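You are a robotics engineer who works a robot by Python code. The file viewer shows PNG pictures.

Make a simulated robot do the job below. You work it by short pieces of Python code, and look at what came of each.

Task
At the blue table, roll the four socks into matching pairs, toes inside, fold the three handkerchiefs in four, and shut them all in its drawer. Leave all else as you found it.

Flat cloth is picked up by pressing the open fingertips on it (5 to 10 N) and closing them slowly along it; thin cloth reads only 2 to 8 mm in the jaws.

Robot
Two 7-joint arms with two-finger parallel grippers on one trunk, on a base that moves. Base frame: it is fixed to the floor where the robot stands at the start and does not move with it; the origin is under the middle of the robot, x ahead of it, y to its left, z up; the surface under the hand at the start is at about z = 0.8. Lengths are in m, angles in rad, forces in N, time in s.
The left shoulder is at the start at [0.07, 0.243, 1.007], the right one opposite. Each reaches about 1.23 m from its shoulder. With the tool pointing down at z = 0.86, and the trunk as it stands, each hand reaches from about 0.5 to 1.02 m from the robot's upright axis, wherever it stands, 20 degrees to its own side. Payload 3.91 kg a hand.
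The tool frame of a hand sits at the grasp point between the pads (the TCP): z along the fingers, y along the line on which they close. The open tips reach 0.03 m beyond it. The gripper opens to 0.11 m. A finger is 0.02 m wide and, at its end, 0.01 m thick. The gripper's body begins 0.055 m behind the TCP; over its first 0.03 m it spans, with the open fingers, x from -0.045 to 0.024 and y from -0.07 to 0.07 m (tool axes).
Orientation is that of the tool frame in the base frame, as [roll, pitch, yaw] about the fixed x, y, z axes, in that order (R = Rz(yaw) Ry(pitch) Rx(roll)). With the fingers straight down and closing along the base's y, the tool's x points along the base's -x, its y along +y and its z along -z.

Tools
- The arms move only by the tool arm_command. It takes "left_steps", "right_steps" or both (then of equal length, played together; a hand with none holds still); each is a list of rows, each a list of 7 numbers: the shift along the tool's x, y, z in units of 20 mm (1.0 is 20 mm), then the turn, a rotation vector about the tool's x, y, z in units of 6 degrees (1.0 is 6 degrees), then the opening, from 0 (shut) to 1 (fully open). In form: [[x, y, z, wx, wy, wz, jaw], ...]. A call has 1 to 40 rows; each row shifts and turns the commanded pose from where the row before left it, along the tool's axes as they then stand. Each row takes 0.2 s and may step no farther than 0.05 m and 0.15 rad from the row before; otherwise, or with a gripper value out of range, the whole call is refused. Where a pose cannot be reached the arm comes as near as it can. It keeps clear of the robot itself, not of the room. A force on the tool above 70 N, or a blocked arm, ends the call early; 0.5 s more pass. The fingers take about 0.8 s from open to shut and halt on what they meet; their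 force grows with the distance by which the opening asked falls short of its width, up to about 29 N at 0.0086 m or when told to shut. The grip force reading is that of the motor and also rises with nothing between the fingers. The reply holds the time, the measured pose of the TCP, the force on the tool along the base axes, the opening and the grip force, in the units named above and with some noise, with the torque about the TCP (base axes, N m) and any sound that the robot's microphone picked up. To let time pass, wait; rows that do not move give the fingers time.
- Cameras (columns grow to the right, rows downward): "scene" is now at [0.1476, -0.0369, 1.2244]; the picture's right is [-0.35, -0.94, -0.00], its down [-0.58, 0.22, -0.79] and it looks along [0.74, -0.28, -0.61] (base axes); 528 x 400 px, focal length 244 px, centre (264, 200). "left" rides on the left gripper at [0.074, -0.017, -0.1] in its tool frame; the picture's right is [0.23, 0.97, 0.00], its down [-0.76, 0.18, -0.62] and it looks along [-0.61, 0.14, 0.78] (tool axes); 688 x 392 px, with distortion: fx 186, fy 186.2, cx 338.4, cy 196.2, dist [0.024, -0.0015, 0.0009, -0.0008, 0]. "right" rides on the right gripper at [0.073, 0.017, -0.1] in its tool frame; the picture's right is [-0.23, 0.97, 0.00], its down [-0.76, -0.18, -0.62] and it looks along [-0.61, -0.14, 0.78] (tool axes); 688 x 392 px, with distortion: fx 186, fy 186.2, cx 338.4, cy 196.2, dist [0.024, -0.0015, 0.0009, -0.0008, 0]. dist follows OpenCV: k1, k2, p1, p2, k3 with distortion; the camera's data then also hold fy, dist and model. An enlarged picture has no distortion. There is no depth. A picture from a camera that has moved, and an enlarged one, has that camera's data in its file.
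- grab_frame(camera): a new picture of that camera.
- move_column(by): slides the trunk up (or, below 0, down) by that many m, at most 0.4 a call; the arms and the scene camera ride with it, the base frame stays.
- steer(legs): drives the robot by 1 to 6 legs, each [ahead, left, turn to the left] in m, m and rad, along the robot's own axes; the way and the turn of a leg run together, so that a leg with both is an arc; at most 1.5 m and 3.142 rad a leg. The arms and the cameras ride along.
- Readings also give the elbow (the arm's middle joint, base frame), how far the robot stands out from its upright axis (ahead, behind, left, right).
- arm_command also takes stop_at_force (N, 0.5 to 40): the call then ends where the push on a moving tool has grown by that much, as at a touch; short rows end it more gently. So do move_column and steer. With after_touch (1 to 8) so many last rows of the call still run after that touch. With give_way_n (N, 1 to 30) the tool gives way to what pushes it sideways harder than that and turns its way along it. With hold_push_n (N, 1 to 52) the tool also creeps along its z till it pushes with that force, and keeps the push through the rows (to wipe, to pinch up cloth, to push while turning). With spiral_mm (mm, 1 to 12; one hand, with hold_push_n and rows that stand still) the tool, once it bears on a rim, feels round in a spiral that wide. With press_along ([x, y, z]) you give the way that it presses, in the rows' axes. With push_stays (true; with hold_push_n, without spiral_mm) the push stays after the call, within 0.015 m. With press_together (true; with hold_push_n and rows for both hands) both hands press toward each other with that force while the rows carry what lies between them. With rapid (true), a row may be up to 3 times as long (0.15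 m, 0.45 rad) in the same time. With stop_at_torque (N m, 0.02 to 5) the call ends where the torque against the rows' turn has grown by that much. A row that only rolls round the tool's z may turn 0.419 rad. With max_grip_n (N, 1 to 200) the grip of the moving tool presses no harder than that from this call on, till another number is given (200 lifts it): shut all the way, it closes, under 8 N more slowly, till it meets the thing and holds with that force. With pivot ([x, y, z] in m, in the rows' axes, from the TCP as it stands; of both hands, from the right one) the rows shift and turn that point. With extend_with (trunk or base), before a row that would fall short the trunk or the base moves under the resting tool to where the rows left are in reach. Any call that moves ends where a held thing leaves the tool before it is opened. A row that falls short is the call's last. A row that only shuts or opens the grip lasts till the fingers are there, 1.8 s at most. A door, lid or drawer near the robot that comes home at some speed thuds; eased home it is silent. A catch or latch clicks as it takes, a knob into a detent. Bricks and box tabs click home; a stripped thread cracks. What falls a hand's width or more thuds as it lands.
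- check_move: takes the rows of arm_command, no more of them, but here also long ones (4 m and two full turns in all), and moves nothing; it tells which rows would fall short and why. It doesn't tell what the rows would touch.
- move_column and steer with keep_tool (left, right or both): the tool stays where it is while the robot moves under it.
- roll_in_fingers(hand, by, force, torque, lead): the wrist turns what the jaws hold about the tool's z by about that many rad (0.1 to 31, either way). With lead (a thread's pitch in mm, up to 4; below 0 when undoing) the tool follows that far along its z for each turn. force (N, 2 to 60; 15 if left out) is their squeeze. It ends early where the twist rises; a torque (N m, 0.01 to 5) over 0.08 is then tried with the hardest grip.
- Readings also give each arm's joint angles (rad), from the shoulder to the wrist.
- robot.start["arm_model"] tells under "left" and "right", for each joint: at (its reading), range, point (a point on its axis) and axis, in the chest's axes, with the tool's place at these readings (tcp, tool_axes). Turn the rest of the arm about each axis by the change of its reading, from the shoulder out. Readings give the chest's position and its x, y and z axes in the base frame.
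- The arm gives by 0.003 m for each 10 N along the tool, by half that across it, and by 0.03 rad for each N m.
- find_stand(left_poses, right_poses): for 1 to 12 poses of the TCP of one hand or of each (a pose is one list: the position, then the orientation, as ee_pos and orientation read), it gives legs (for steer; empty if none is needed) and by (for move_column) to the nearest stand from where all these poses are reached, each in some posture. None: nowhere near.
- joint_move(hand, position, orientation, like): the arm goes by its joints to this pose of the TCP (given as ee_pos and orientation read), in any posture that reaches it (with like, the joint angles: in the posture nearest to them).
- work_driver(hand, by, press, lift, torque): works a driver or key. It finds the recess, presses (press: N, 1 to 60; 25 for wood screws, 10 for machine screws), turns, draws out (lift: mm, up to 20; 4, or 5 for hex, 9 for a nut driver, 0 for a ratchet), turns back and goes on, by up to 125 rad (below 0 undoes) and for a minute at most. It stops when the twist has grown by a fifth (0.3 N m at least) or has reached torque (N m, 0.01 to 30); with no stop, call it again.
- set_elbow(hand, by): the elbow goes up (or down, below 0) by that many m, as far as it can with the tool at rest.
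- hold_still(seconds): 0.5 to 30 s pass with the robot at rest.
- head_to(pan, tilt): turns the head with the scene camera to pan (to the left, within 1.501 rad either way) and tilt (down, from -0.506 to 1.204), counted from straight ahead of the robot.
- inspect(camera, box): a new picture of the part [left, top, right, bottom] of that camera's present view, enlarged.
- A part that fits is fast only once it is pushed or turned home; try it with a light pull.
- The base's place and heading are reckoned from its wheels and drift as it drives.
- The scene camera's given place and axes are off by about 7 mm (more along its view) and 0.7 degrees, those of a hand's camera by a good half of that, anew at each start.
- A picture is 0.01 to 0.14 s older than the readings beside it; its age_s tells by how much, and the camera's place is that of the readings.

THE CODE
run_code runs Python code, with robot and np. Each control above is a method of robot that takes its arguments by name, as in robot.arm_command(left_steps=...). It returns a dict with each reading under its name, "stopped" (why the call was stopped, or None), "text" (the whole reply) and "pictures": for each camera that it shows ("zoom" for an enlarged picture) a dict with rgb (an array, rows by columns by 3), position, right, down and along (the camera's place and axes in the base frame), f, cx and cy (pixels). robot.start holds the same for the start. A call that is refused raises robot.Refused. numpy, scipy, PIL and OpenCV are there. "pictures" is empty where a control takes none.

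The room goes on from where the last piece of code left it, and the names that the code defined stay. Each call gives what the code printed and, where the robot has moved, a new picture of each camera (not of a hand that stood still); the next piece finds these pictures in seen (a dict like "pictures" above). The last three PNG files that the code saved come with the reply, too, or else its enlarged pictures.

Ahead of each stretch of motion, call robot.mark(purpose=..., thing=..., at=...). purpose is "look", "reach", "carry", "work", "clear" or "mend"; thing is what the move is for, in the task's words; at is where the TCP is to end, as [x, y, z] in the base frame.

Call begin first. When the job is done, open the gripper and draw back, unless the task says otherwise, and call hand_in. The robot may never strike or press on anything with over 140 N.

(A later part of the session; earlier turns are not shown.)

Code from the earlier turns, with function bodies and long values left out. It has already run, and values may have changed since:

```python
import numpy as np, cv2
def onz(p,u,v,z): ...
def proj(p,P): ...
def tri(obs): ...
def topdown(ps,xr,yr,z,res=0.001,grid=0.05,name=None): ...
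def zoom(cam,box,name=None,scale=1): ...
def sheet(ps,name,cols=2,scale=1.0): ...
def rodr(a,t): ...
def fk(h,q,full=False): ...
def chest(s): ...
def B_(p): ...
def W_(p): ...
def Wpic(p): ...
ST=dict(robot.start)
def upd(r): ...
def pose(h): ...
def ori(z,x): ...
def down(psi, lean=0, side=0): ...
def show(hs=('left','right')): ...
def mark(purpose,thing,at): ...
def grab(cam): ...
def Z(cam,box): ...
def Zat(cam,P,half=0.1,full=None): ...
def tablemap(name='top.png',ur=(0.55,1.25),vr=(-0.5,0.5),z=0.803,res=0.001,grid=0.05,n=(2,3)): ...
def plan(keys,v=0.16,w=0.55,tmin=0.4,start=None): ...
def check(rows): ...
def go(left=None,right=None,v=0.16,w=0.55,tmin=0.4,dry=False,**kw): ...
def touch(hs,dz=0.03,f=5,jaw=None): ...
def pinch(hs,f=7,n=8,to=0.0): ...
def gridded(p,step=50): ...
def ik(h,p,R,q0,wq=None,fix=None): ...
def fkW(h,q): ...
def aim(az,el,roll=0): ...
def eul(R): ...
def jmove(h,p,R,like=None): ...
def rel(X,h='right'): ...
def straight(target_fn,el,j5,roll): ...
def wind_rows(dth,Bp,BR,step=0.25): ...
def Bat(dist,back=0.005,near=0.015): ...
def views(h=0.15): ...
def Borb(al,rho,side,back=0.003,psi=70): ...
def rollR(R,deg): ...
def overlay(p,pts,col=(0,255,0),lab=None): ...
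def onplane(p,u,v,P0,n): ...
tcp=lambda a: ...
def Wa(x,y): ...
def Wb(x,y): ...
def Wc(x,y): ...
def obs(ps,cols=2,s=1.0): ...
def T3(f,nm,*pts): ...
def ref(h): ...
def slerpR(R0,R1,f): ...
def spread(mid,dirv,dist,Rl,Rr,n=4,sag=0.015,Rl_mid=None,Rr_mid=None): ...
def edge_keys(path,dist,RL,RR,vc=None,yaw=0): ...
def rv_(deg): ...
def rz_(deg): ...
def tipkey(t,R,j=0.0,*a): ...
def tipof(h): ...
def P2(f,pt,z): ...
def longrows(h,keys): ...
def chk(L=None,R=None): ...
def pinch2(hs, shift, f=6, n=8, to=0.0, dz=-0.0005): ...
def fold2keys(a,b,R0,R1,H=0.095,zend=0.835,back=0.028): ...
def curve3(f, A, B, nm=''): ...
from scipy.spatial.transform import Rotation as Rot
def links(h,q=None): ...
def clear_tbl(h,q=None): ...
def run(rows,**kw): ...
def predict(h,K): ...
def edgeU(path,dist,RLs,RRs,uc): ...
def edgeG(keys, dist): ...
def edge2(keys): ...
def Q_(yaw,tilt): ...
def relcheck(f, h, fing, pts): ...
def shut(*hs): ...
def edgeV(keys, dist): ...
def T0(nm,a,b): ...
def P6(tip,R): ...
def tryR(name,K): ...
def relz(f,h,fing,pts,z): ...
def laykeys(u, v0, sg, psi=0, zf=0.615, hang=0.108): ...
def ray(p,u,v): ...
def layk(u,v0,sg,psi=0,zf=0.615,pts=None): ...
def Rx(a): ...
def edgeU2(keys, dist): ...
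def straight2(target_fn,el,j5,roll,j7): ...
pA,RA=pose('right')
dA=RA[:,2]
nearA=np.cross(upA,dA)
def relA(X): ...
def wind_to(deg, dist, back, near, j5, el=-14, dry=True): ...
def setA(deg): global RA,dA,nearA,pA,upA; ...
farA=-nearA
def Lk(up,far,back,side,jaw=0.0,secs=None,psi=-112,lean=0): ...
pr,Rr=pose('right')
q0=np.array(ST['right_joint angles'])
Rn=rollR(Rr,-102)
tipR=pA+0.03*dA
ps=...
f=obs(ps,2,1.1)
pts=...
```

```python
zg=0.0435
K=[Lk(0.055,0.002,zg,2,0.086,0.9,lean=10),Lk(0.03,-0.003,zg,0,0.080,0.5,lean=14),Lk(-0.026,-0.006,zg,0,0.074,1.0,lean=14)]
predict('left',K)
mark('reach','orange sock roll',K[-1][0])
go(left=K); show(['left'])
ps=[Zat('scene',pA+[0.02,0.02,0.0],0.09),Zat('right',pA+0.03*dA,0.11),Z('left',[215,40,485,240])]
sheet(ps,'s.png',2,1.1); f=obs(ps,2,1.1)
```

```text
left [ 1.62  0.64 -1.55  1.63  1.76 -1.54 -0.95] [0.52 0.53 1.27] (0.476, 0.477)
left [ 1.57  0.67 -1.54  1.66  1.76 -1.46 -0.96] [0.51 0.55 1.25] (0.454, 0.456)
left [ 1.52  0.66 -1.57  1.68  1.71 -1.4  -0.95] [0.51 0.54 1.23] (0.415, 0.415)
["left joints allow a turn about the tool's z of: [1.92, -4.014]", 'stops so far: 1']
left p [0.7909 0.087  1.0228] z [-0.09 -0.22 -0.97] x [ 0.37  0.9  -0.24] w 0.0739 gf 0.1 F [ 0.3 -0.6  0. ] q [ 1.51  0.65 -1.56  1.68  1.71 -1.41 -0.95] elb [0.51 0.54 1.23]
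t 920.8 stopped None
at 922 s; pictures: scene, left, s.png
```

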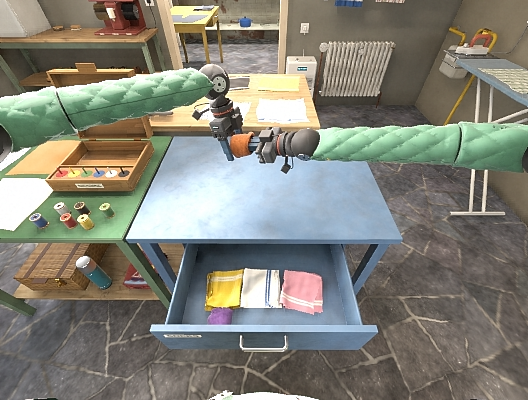

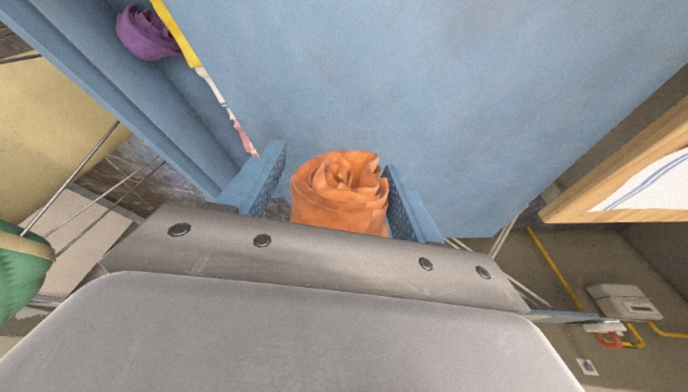

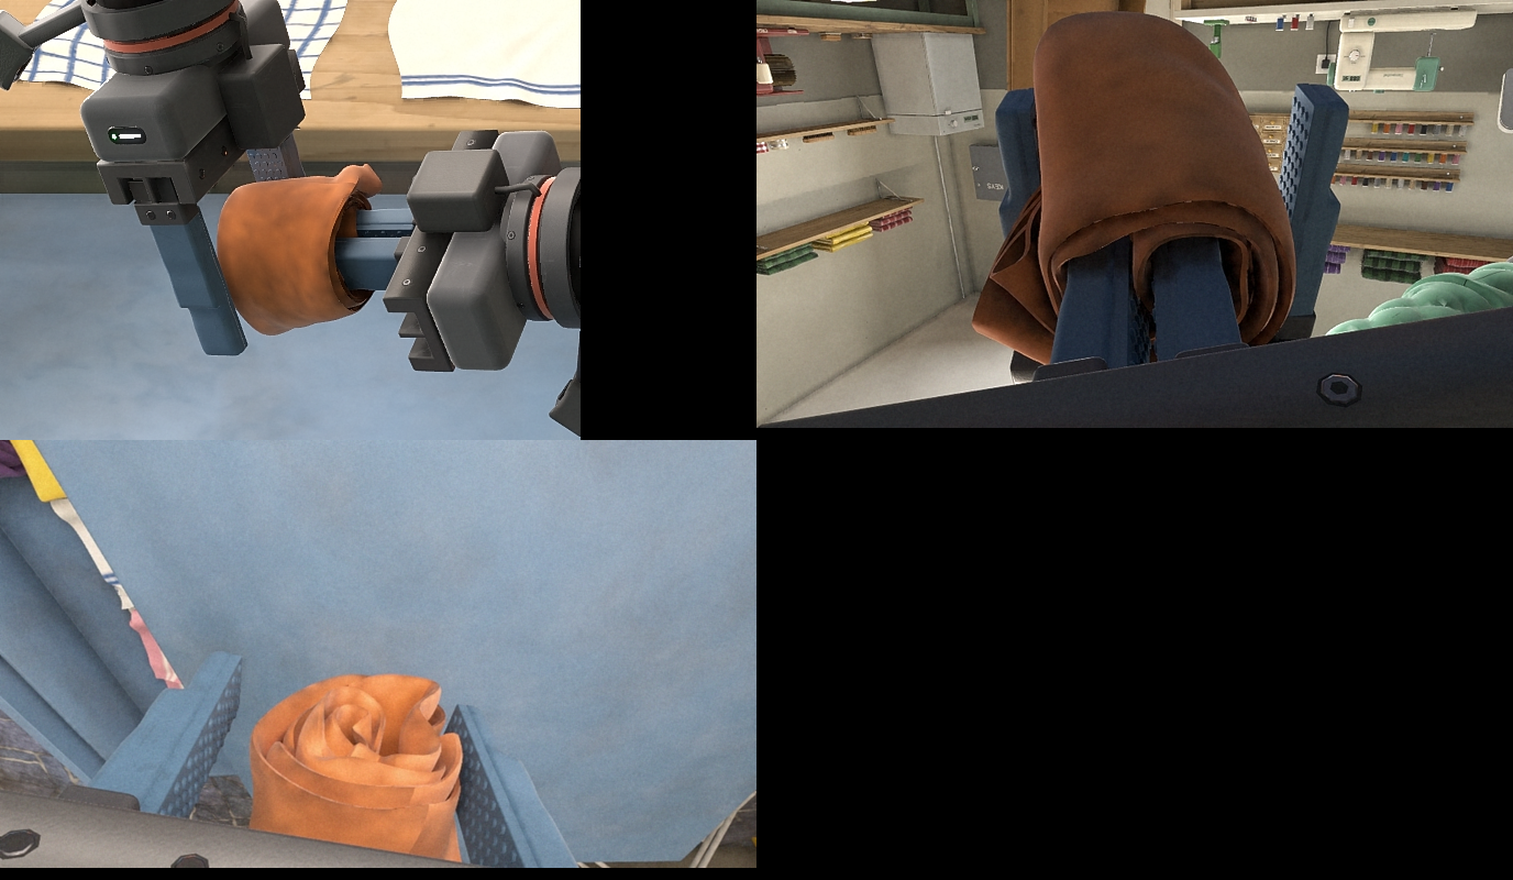

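```python
K=[Lk(-0.027,-0.002,zg-0.0005,0,0.045,0.7,lean=14),Lk(-0.027,0.0,zg-0.0005,0,0.0,1.2,lean=14),Lk(-0.027,0.0,zg-0.0005,0,0.0,0.4,lean=14)]
go(left=K); show()
ps=[Zat('scene',pA+[0.02,0.02,0.0],0.09),Zat('right',pA+0.03*dA,0.11),Z('left',[245,100,445,240])]
sheet(ps,'s.png',2,1.1); f=obs(ps,2,1.1)
```

```text
["left joints allow a turn about the tool's z of: [1.92, -4.014]", 'stops so far: 1']
left p [0.7974 0.0871 1.0219] z [-0.08 -0.22 -0.97] x [ 0.36  0.9  -0.24] w 0.0146 gf 26.7 F [ 3.4 10.1 -0.3] q [ 1.51  0.65 -1.55  1.66  1.7  -1.4  -0.96] elb [0.51 0.53 1.23]
right p [0.7806 0.0408 1.0304] z [ 0.36  0.9  -0.24] x [ 0.1  -0.3  -0.95] w 0.0035 gf 29.3 F [ -3.9 -11.1   1.9] q [ 1.48  0.69 -1.78  1.86 -2.24  0.   -2.84] elb [ 0.48 -0.57  1.21]
t 924.8 stopped None
at 926 s; pictures: scene, right, left, s.png
```

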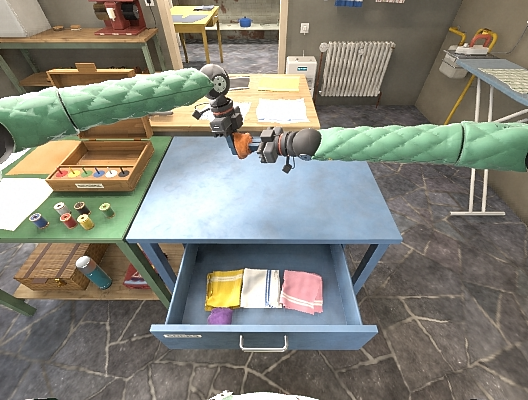

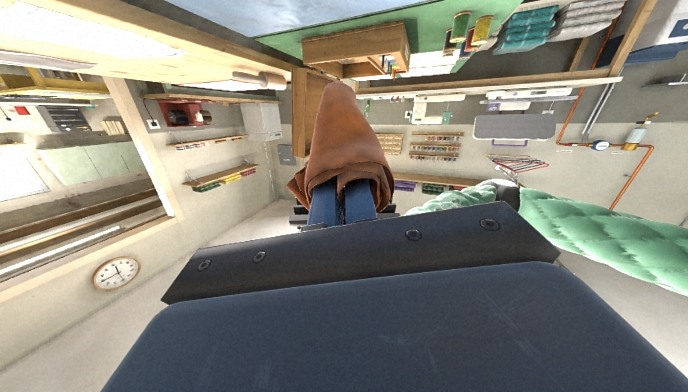

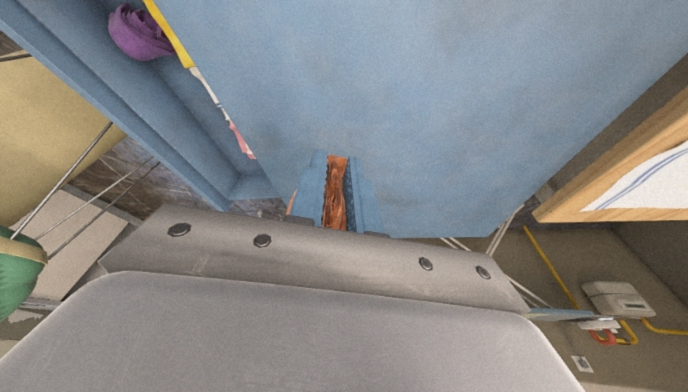

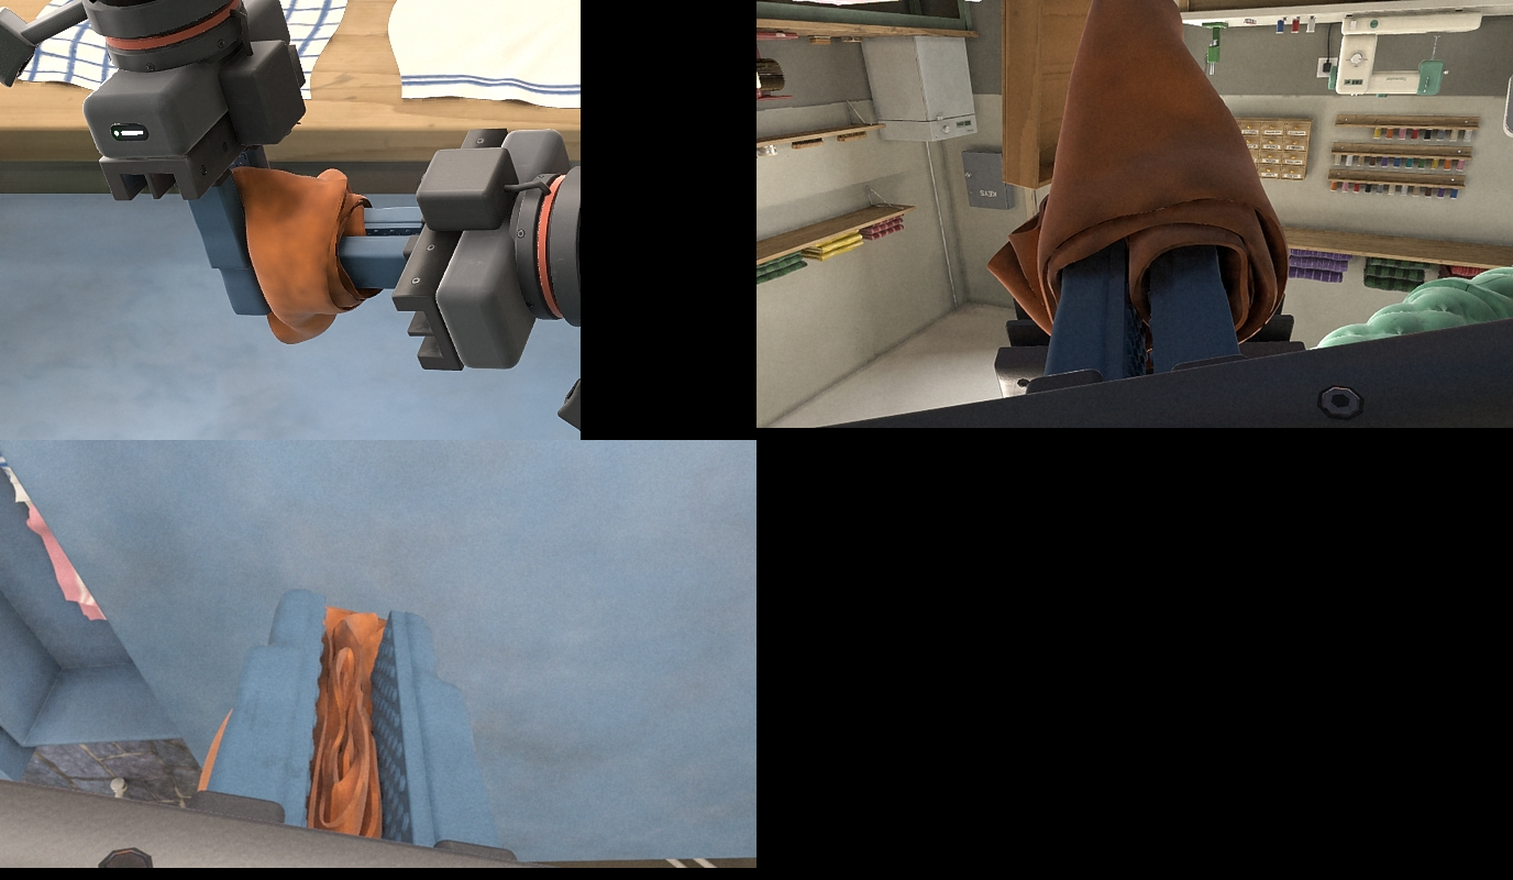

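```python
pl,Rl=pose('left')
mark('work','slide the orange roll off the fingers',pl+0.062*dA)
go(left=[(pl+0.002*dA,Rl,0.0,0.6)],right=[(None,None,0.0095,0.6)])
run({'right':[[0,0,0,0,0,0,0.0095/0.11]]*2}); show()
go(left=[(pl+0.066*dA,Rl,0.0,2.2)]); show()
pl2,_=pose('left'); pr,Rr=pose('right')
ps=[Zat('scene',(pl2+pr)/2,0.1),Zat('right',pr+0.06*dA,0.09),Z('left',[245,100,445,240])]
sheet(ps,'s.png',2,1.1); f=obs(ps,2,1.1)
```

```text
["left joints allow a turn about the tool's z of: [1.92, -4.014]", "right joints allow a turn about the tool's z of: [6.283, -0.698]", 'stops so far: 1']
["right joints allow a turn about the tool's z of: [6.283, -0.698]", 'stops so far: 1']
left p [0.7977 0.0879 1.0212] z [-0.09 -0.22 -0.97] x [ 0.36  0.9  -0.24] w 0.0106 gf 28.1 F [ 2.   8.8 -0.4] q [ 1.5   0.65 -1.55  1.66  1.7  -1.41 -0.96] elb [0.51 0.53 1.23]
right p [0.7814 0.0415 1.03  ] z [ 0.36  0.9  -0.24] x [ 0.1  -0.3  -0.95] w 0.0074 gf 0.0 F [ -2.3 -10.    1.3] q [ 1.49  0.69 -1.8   1.86 -2.24 -0.01 -2.83] elb [ 0.49 -0.56  1.21]
t 928.4 stopped None
["left joints allow a turn about the tool's z of: [1.92, -4.363]", 'stops so far: 1']
left p [0.8214 0.1434 1.0061] z [-0.08 -0.22 -0.97] x [ 0.36  0.9  -0.24] w 0.0098 gf 25.2 F [ 0.3 -0.4 -0.3] q [ 1.49  0.7  -1.55  1.61  1.7  -1.4  -1.06] elb [0.49 0.56 1.22]
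right p [0.781  0.0453 1.0293] z [ 0.36  0.9  -0.24] x [ 0.1  -0.3  -0.95] w 0.0093 gf 0.1 F [-0.3 -0.5 -0.6] q [ 1.48  0.68 -1.79  1.86 -2.24 -0.   -2.83] elb [ 0.49 -0.56  1.21]
t 931.8 stopped None
at 932 s; pictures: scene, right, left, s.png
```

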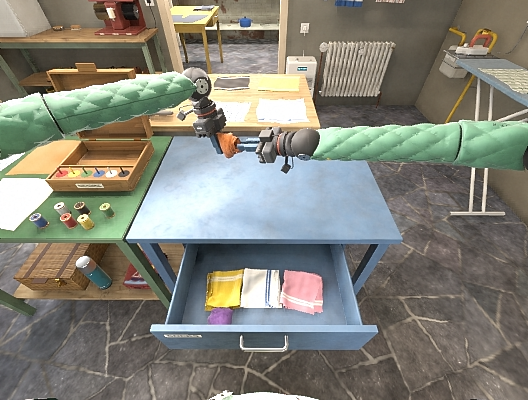

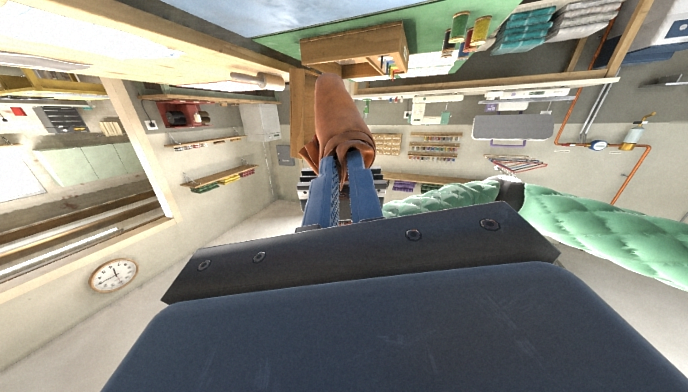

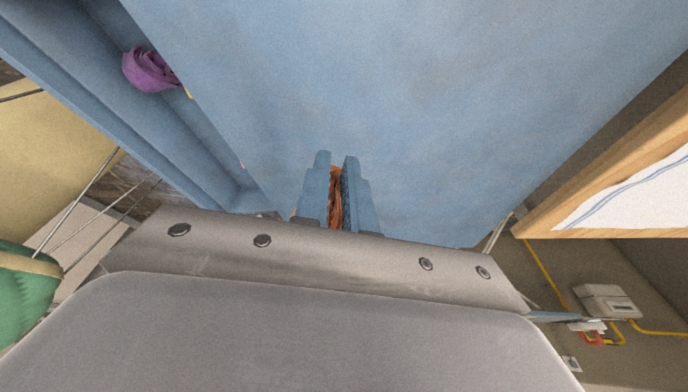

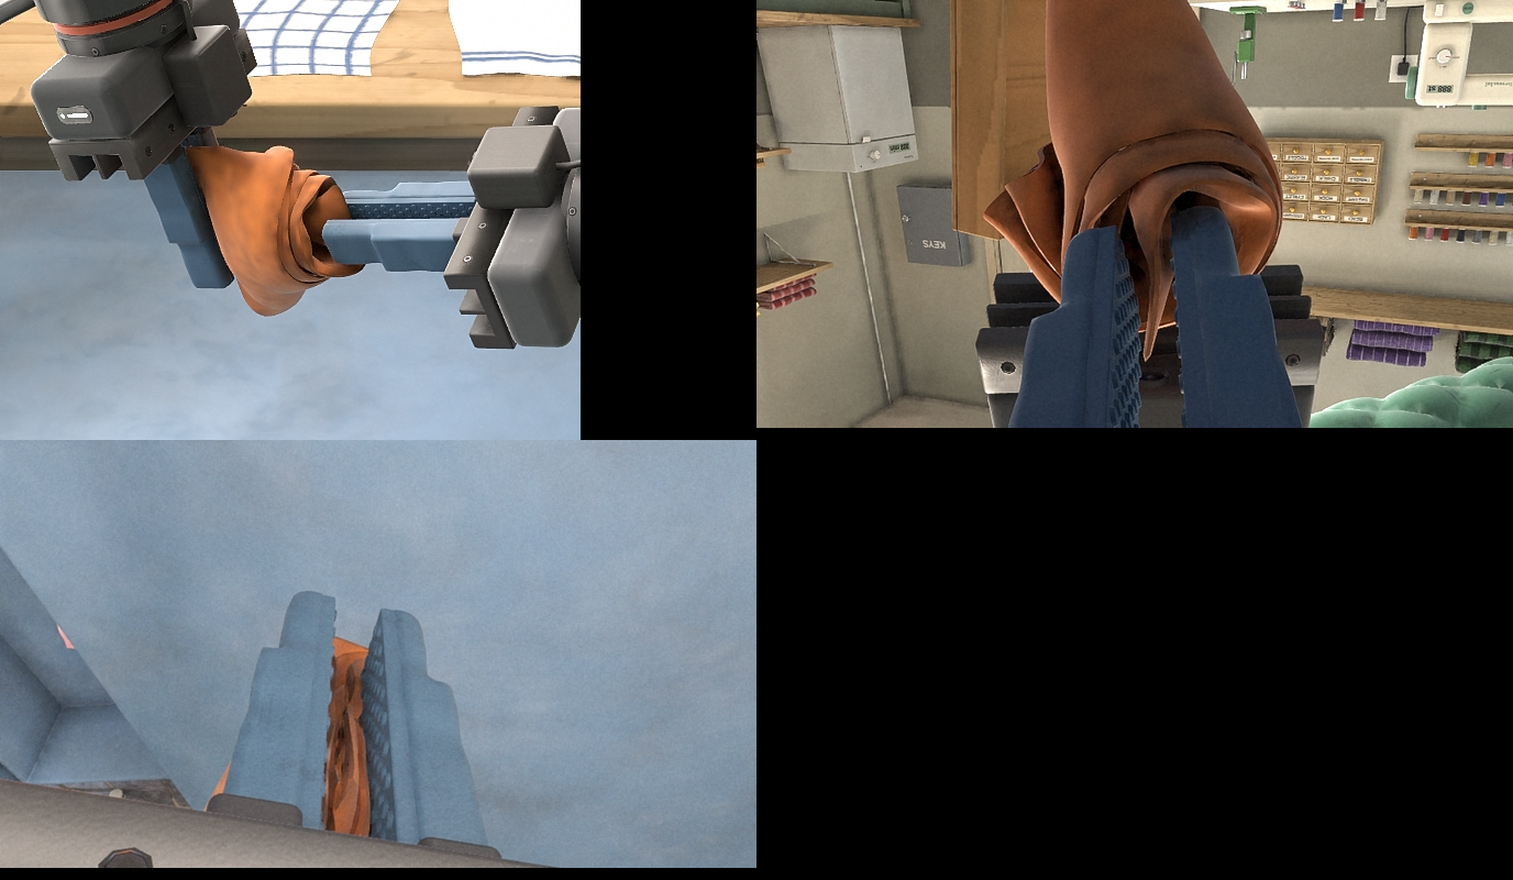

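```python
pl2,Rl=pose('left')
go(left=[(pl2+0.008*dA,Rl,0.0,0.6),(pl2+0.05*dA,Rl,0.0,1.0)],right=[(None,None,0.013,0.6),(None,None,0.013,1.0)]); show()
pl2,_=pose('left'); pr,Rr=pose('right')
ps=[Zat('scene',pl2-0.04*dA,0.07),Zat('right',pl2-0.05*dA,0.06),Z('left',[245,100,445,240])]
sheet(ps,'s.png',2,1.15); f=obs(ps,2,1.15)
```

```text
["left joints allow a turn about the tool's z of: [1.745, -4.189]", "right joints allow a turn about the tool's z of: [6.283, -0.698]", 'stops so far: 1']
left p [0.8392 0.1882 0.9939] z [-0.08 -0.23 -0.97] x [ 0.36  0.9  -0.24] w 0.0098 gf 24.9 F [ 0.1 -0.6 -0.4] q [ 1.48  0.74 -1.56  1.56  1.72 -1.4  -1.15] elb [0.48 0.57 1.22]
right p [0.7808 0.044  1.0287] z [ 0.36  0.9  -0.24] x [ 0.1  -0.3  -0.95] w 0.0123 gf 0.1 F [-0.5 -0.7 -1.1] q [ 1.49  0.69 -1.8   1.86 -2.24 -0.   -2.83] elb [ 0.49 -0.56  1.21]
t 934.5 stopped None
at 935 s; pictures: scene, right, left, s.png
```

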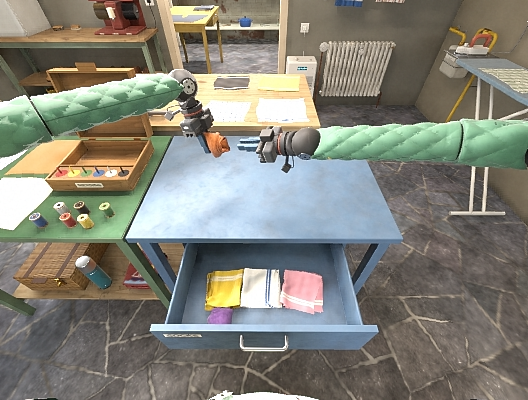

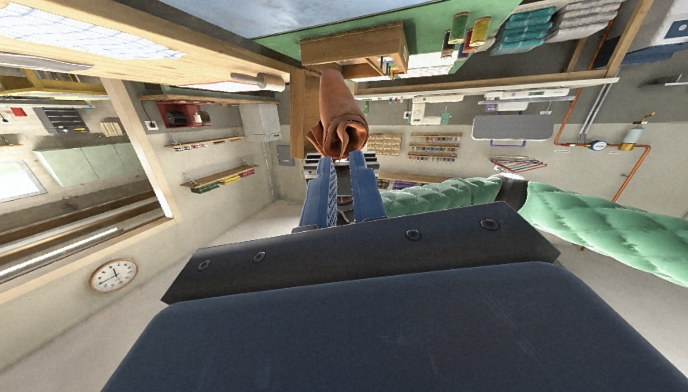

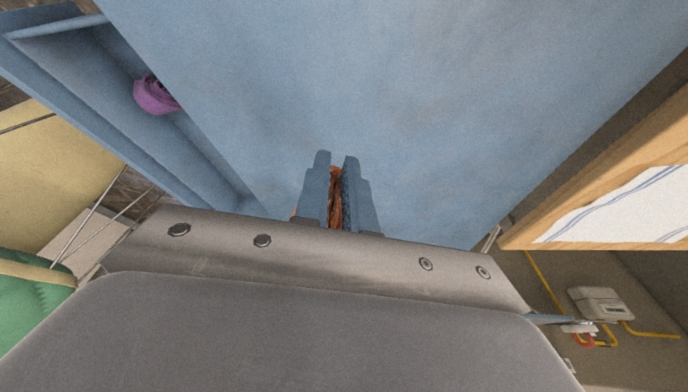

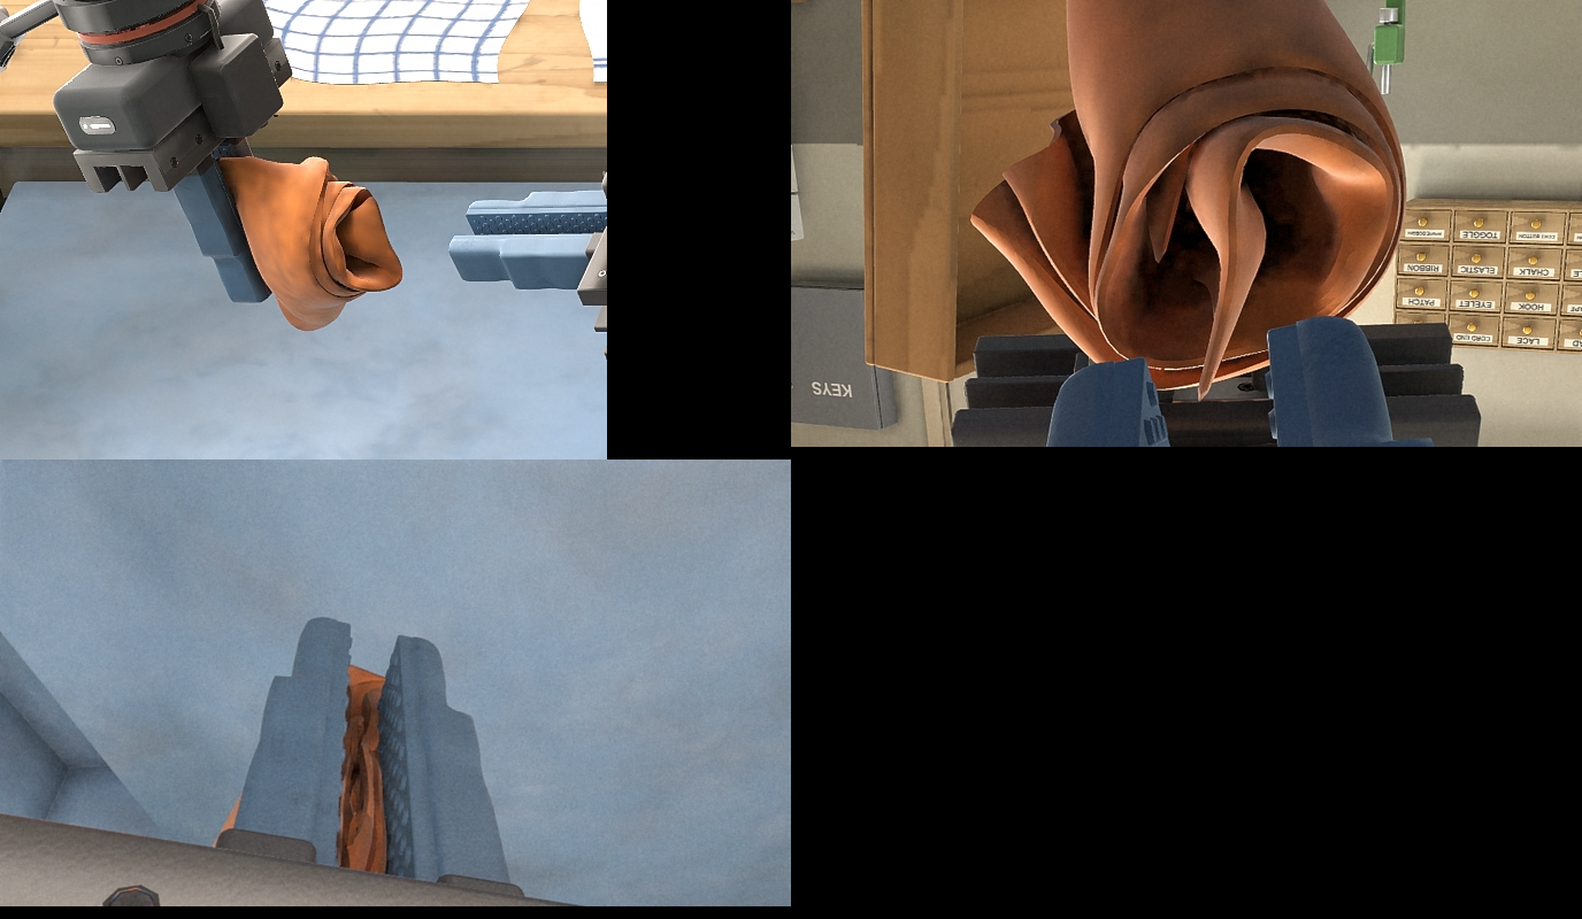

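```python
pl,Rl=pose('left'); t=tipof('left')
for nm,pts in dict(toe=[(402,268),(1203,398)],innerB=[(357,293),(1260,122)],outerB=[(335,297),(1270,70)],cuffc=[(322,157),(973,220)],innerTop=[(366,190),(1200,368)]).items():
    X=T3(f,nm,*pts); print('    ',np.round(Rl.T@(X-t),4))
for nm,pt in dict(bot=(305,331),top=(220,157),topR=(300,163)).items(): print(nm,np.round(Rl.T@(onplane(*f(pt)[0],t,Rl[:,1])-t),4))
ps=[Z('scene',[190,255,340,345])]
sheet(ps,'s.png',1,2.0); f=obs(ps,1,2.0)
```

```text
toe [0.7931 0.0968 1.0145] [9.7 9.7]
     [-0.104  -0.0086 -0.0255]
innerB [0.8002 0.1248 0.9877] [2.3 2.3]
     [-0.0698 -0.0127 -0.0064]
outerB [0.8034 0.1366 0.9819] [1.3 1.3]
     [-0.0566 -0.0141 -0.0037]
cuffc [0.8695 0.1491 1.0109] [5. 5.]
     [-0.0283  0.0428 -0.0402]
innerTop [0.8129 0.1194 1.0279] [4.6 4.6]
     [-0.0797  0.0015 -0.0453]
bot [-0.0168  0.      0.0277]
top [-0.0099  0.     -0.0695]
topR [-0.0541  0.     -0.0653]
at 935 s; pictures: s.png
```

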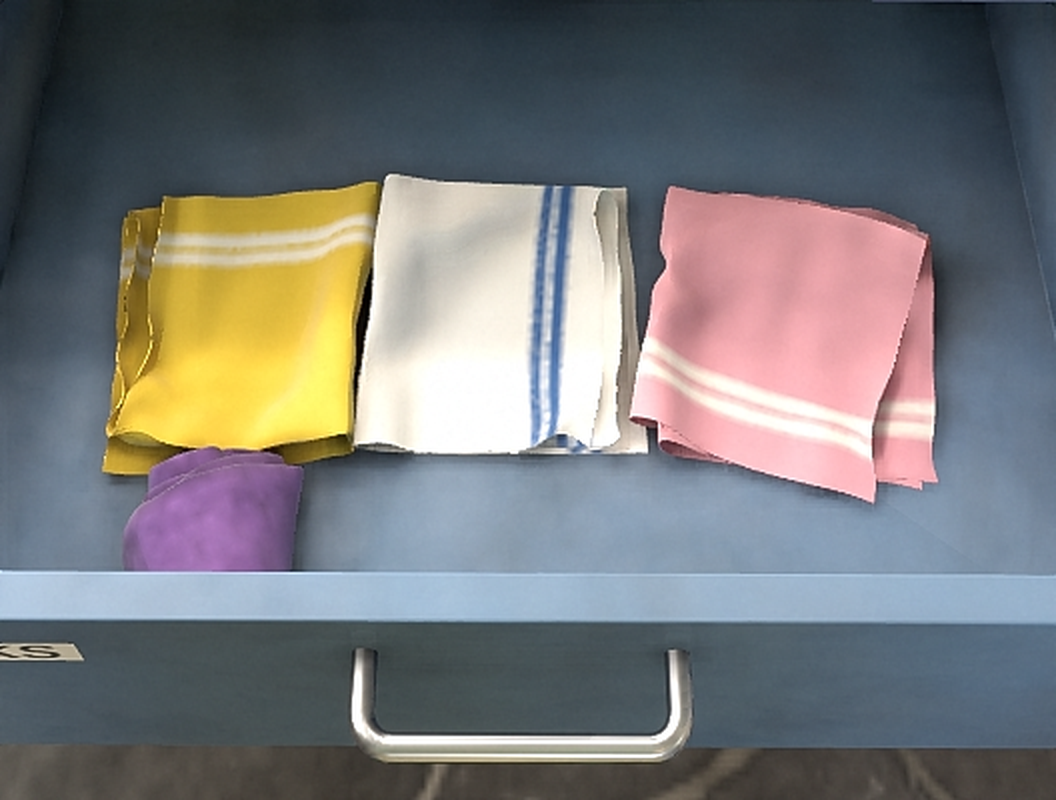

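```python
for pt,z in [((356,445),0.62),((500,455),0.617),((645,452),0.617),((297,560),0.64),((303,468),0.645)]: print(pt,np.round(onz(*f(pt)[0],z),4))
pr,Rr=pose('right')
KR=[(pr-0.10*dA,rollR(Rr,35),0.03,1.0),(np.array([0.64,-0.20,1.03]),aim(76,-26,-85),0.06,1.6),(np.array([0.52,-0.32,1.0]),aim(88,-40,0),0.09,1.6)]
SD=25; vO=0.025
RD=down(-180,-3,SD); print(np.round(RD,2))
KL=[tipkey((0.81,0.21,0.955),down(-124,10,0),0,1.0),tipkey((0.64,0.17,0.92),down(-152,3,6),0,1.6),tipkey((0.485,0.06,0.84),down(-176,-3,18),0,1.6),tipkey((0.468,vO,0.705),RD,0,1.2)]
predict('left',KL+[tipkey((0.42,vO,0.645),RD,0),tipkey((0.42,vO,0.63),RD,0)])
print(go(left=KL,right=KR+[(None,None,0.09,1.2)],dry=True)['text'])
predict('right',KR)
```

```text
(356, 445) [0.4388 0.074  0.62  ]
(500, 455) [0.4349 0.0055 0.617 ]
(645, 452) [ 0.4358 -0.0634  0.617 ]
(297, 560) [0.3819 0.0953 0.64  ]
(303, 468) [0.4196 0.0953 0.645 ]
[[ 1.    0.02  0.05]
 [ 0.   -0.91  0.42]
 [ 0.05 -0.42 -0.91]]
left [ 1.49  0.78 -1.59  1.63  1.67 -1.45 -1.33] [0.47 0.6  1.22] (0.379, 0.379)
left [ 1.5   0.82 -1.7   2.03  1.5  -1.53 -1.43] [0.45 0.61 1.22] (0.344, 0.344)
left [ 1.43  0.52 -1.88  2.24  1.26 -1.68 -1.28] [0.54 0.48 1.17] (0.277, 0.277)
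left [ 1.28  0.35 -2.02  2.04  1.12 -1.68 -1.28] [0.55 0.39 1.09] (0.171, 0.171)
left [ 1.19  0.32 -2.09  2.02  1.03 -1.65 -1.21] [0.54 0.38 1.04] (0.163, 0.175)
left [ 1.18  0.31 -2.1   2.    1.01 -1.63 -1.22] [0.54 0.38 1.03] (0.156, 0.169)
44 rows; right hand would fall short: row 22, 23, 24, 25, 26, 27, 28, 29, 30, 31, 32, 34 (row 22: joint 3, 5 at its end (1 is at the shoulder); short by 0.006 m and 0.035 rad; another posture of the arm reaches the last pose; with extend_with the robot looks for a place from which the rows are in reach)
right hand would fall short: row 22, 23, 24, 25, 26, 27, 28, 29, 30, 31, 32, 34 (row 22: joint 3, 5 at its end (1 is at the shoulder); short by 0.006 m and 0.035 rad; another posture of the arm reaches the last pose; with extend_with the robot looks for a place from which the rows are in reach)
right [ 1.7   0.83 -2.03  1.98 -2.03 -0.14 -2.37] [ 0.44 -0.62  1.29] (0.306, 0.306)
right [ 1.42  1.21 -1.68  2.14 -0.87  0.45 -2.5 ] [ 0.27 -0.74  1.22] (0.319, 0.319)
right [ 1.48  1.48 -1.76  2.24 -0.95  0.82 -1.17] [ 0.14 -0.78  1.24] (0.336, 0.336)
at 935 s; pictures: scene
```

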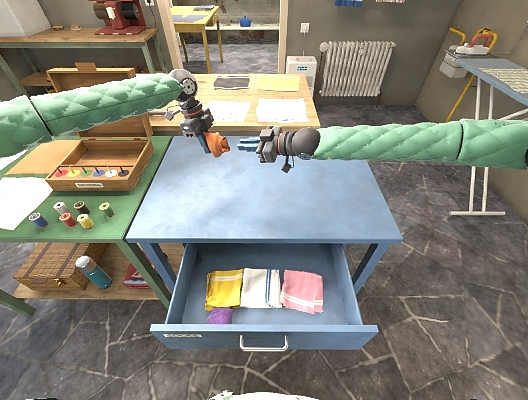

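```python
Rp=aim(86,-38,0); pp=np.array([0.54,-0.33,1.0])
qp,e=ik('right',pp,Rp,[1.3,1.3,-1.6,2.2,-1.2,0.7,-0.9]); print(np.round(qp,2),e)
q0=np.array(ST['right_joint angles'])
for s in np.linspace(0,1,7):
    P,O,pts=fkW('right',q0+(qp-q0)*s); print(round(s,2),np.round(P,3),np.round(O[:,2],2),np.round(O[:,0],2),np.round(pts[3],2))
```

```text
[ 1.29  1.47 -1.56  2.2  -0.91  0.81 -1.19] 9.451338821462647e-06
0.0 [0.781 0.043 1.029] [ 0.36  0.9  -0.25] [ 0.1  -0.3  -0.95] [ 0.5  -0.56  1.21]
0.17 [ 0.782 -0.041  1.009] [ 0.44  0.82 -0.35] [-0.42 -0.16 -0.89] [ 0.45 -0.62  1.2 ]
0.33 [ 0.762 -0.119  0.99 ] [ 0.45  0.76 -0.47] [-0.79  0.1  -0.6 ] [ 0.4  -0.66  1.2 ]
0.5 [ 0.723 -0.189  0.976] [ 0.4   0.72 -0.57] [-0.91  0.38 -0.16] [ 0.34 -0.71  1.2 ]
0.67 [ 0.67  -0.248  0.972] [ 0.3   0.71 -0.64] [-0.76  0.58  0.29] [ 0.28 -0.74  1.2 ]
0.83 [ 0.608 -0.295  0.979] [ 0.18  0.74 -0.65] [-0.41  0.66  0.63] [ 0.21 -0.76  1.21]
1.0 [ 0.54 -0.33  1.  ] [ 0.05  0.79 -0.62] [0.04 0.61 0.79] [ 0.14 -0.78  1.23]
at 935 s; pictures: none, as the robot has not moved
```

```python
mark('clear','orange sock roll',pp)
jmove('right',pp,Rp,qp)
SD=25; vO=0.04
RD=down(-180,-3,SD)
KL=[tipkey((0.79,0.20,0.945),down(-126,10,0),0,1.0),tipkey((0.63,0.16,0.915),down(-154,3,6),0,1.5),tipkey((0.485,0.07,0.84),down(-176,-3,18),0,1.5),tipkey((0.468,vO,0.705),RD,0,1.2)]
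r=go(left=KL,right=[(None,None,0.1,1.0),(None,None,0.1,1.5),(None,None,0.1,1.5),(None,None,0.1,1.2)],dry=True)
mark('carry','orange sock roll',(0.42,vO-0.013,0.67))
go(left=KL,right=[(None,None,0.1,1.0),(None,None,0.1,1.5),(None,None,0.1,1.5),(None,None,0.1,1.2)]); show()
t=tipof('left')
ps=[Zat('scene',t+[-0.03,0,0.03],0.13),Zat('right',t+[-0.03,0,0.0],0.14),Z('left',[215,30,485,230])]
sheet(ps,'s.png',2,1.15); f=obs(ps,2,1.15)
```

```text
['stops so far: 1']
26 rows; every row is in reach
["left joints allow a turn about the tool's z of: [1.745, -4.538]", "right joints allow a turn about the tool's z of: [4.189, -1.745]", 'stops so far: 1']
left p [0.4675 0.0286 0.7325] z [ 0.04  0.42 -0.91] x [ 1.   -0.    0.05] w 0.0077 gf 19.3 F [-0.3 -0.8  0.4] q [ 1.28  0.39 -2.02  2.06  1.1  -1.66 -1.3 ] elb [0.54 0.41 1.09]
right p [ 0.54   -0.3298  1.0002] z [ 0.05  0.78 -0.62] x [0.04 0.62 0.79] w 0.1 gf 0.1 F [-0.2 -0.8 -0.7] q [ 1.26  1.46 -1.52  2.2  -0.93  0.83 -1.17] elb [ 0.14 -0.78  1.22]
t 945.5 stopped None
at 947 s; pictures: scene, right, left, s.png
```

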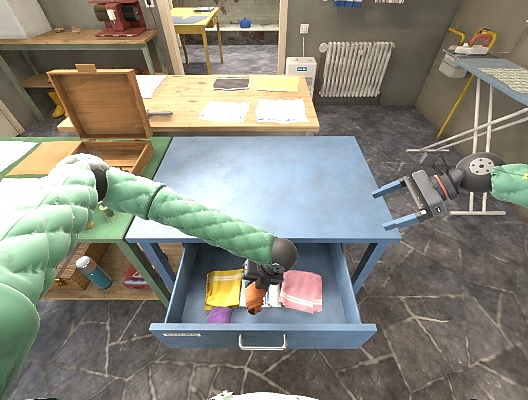

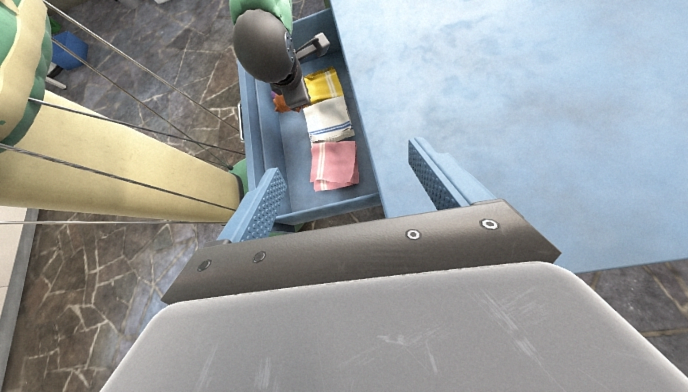

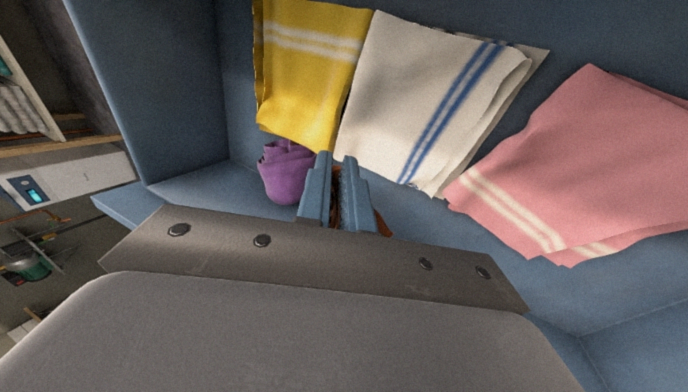

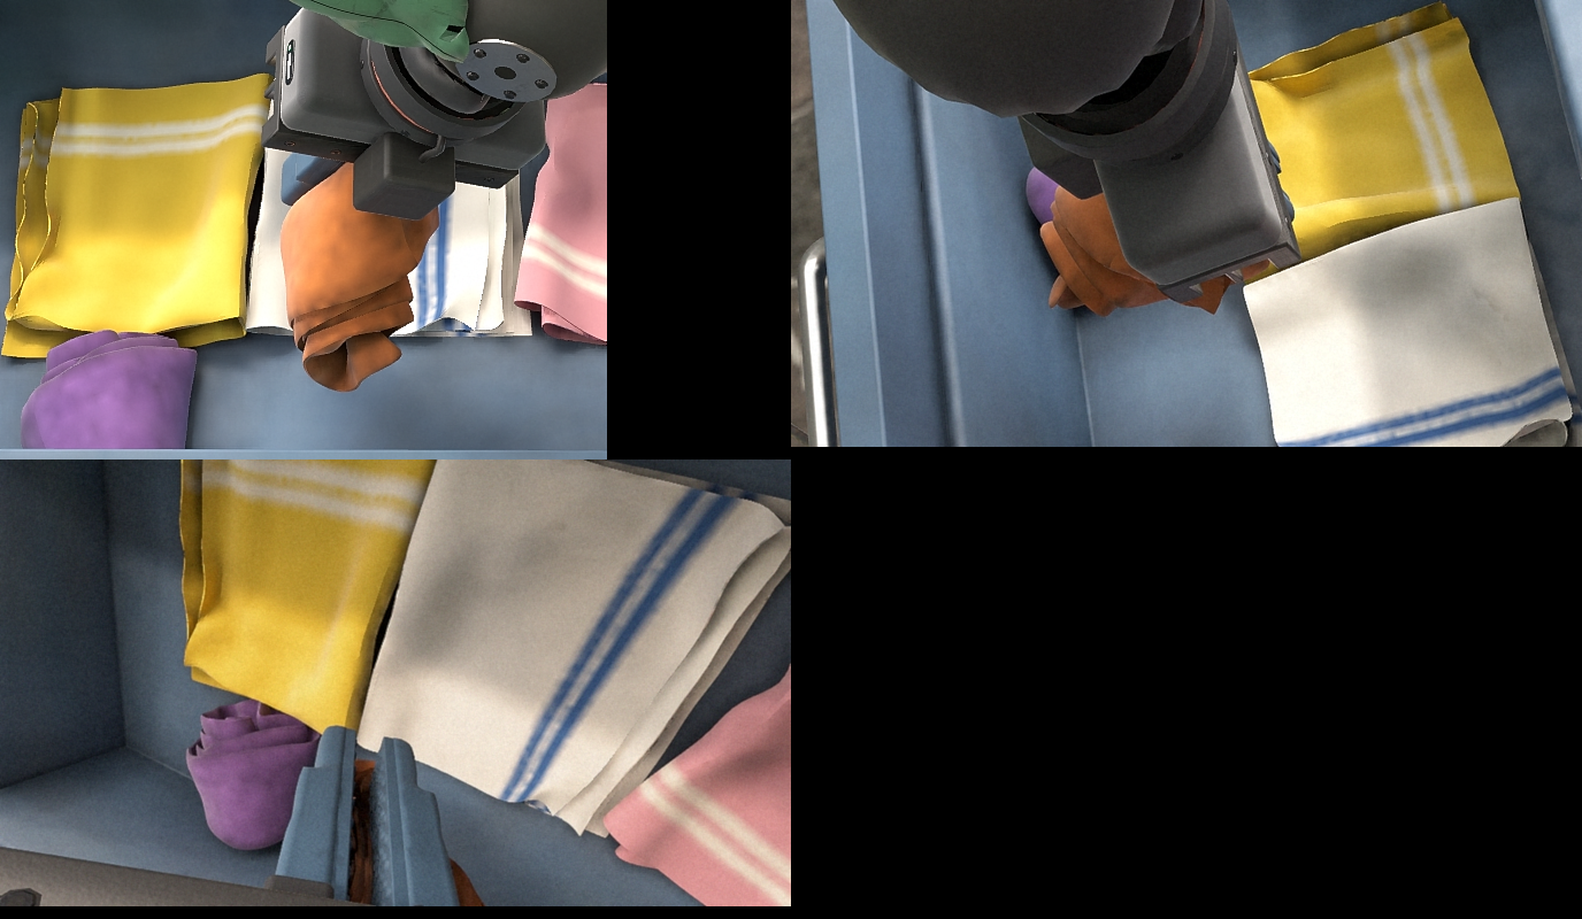

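```python
pl,Rl=pose('left'); t=tipof('left')
for nm,pts in dict(toe=[(400,357),(1050,305)],inner=[(335,390),(1043,230)],cuff=[(438,215),(1214,313)]).items():
    X=T3(f,nm,*pts); print('    ',np.round(Rl.T@(X-t),4))
K=[tipkey((0.456,vO,0.664),RD,0,0.7),tipkey((0.444,vO,0.646),RD,0,0.6),tipkey((0.428,vO,0.640),RD,0,0.9)]
go(left=K); show(['left'])
t=tipof('left')
ps=[Zat('scene',t+[-0.03,0,0.03],0.11),Zat('right',t+[-0.035,0,0.0],0.11),Z('left',[215,80,485,260])]
sheet(ps,'s.png',2,1.15); f=obs(ps,2,1.15)
```

```text
toe [ 0.3865 -0.0008  0.73  ] [0.8 0.8]
     [-0.0809  0.0261 -0.0437]
inner [0.3814 0.0309 0.726 ] [8.4 8.4]
     [-0.0862 -0.0011 -0.0269]
cuff [ 0.4487 -0.0191  0.7232] [1.3 1.3]
     [-0.0191  0.0468 -0.0424]
["left joints allow a turn about the tool's z of: [1.92, -4.538]", 'stops so far: 1']
left p [0.4266 0.0278 0.6668] z [ 0.05  0.42 -0.91] x [ 1.   -0.    0.06] w 0.0077 gf 19.3 F [ 0.3 -0.4  0.3] q [ 1.2   0.35 -2.09  2.02  1.01 -1.62 -1.24] elb [0.53 0.39 1.05]
t 949.3 stopped None
at 950 s; pictures: scene, left, s.png
```

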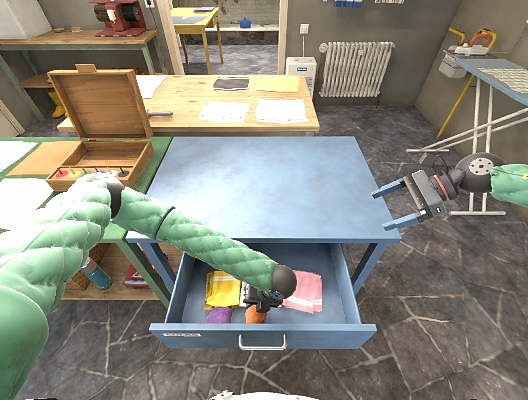

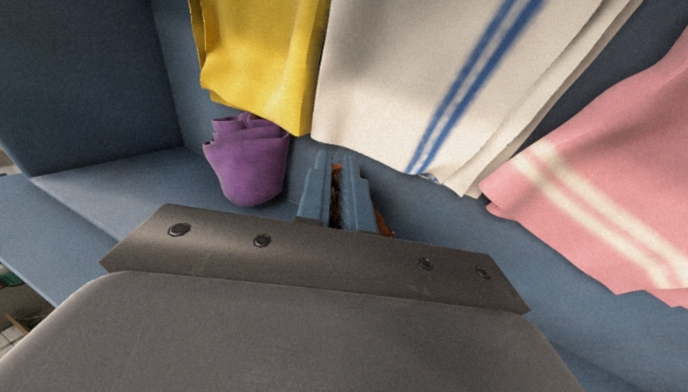

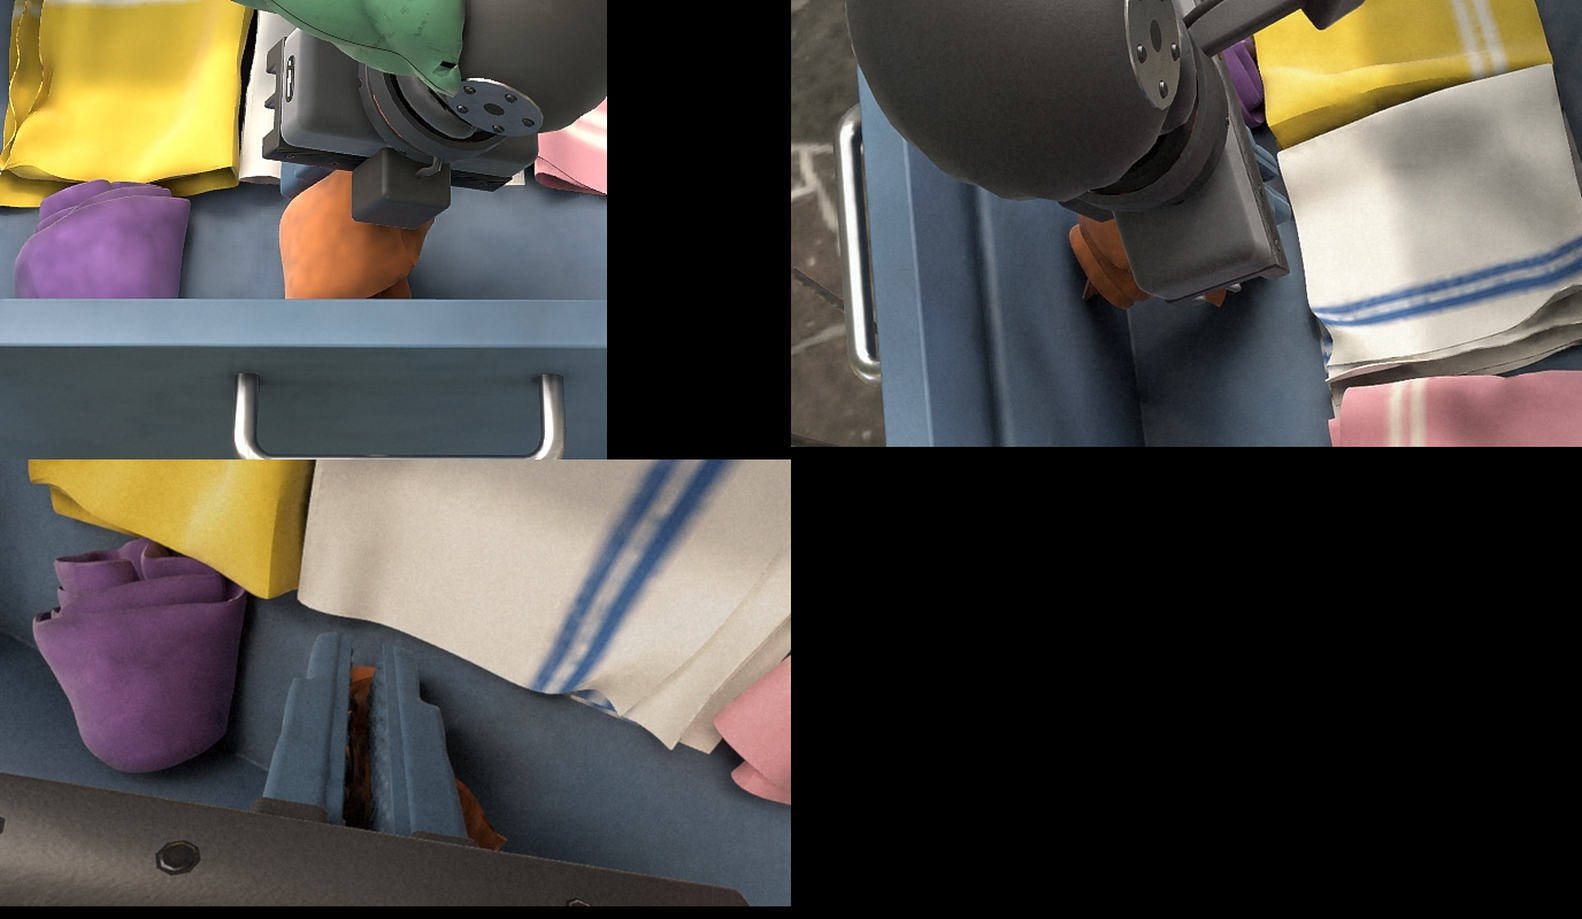

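```python
RD2=down(-180,-1,32)
K=[tipkey((0.421,vO+0.002,0.635),down(-180,-2,29),0,0.7),tipkey((0.416,vO+0.004,0.630),RD2,0,0.7)]
predict('left',K)
go(left=K); show(['left'])
t=tipof('left')
ps=[Zat('scene',t+[-0.03,0,0.03],0.11),Zat('right',t+[-0.035,0,0.0],0.11),Z('left',[215,80,485,260])]
sheet(ps,'s.png',2,1.15); f=obs(ps,2,1.15)
```

```text
left [ 1.19  0.32 -2.1   1.99  1.05 -1.68 -1.24] [0.53 0.38 1.04] (0.156, 0.167)
left [ 1.18  0.3  -2.11  1.97  1.08 -1.71 -1.24] [0.53 0.37 1.03] (0.151, 0.163)
["left joints allow a turn about the tool's z of: [1.92, -4.363]", 'stops so far: 1']
left p [0.415  0.0278 0.6555] z [ 0.02  0.53 -0.85] x [ 1.   -0.    0.02] w 0.0075 gf 19.2 F [ 0.3 -0.6  0.4] q [ 1.18  0.3  -2.11  1.97  1.08 -1.71 -1.23] elb [0.53 0.37 1.03]
t 951.2 stopped None
at 951 s; pictures: scene, left, s.png
```

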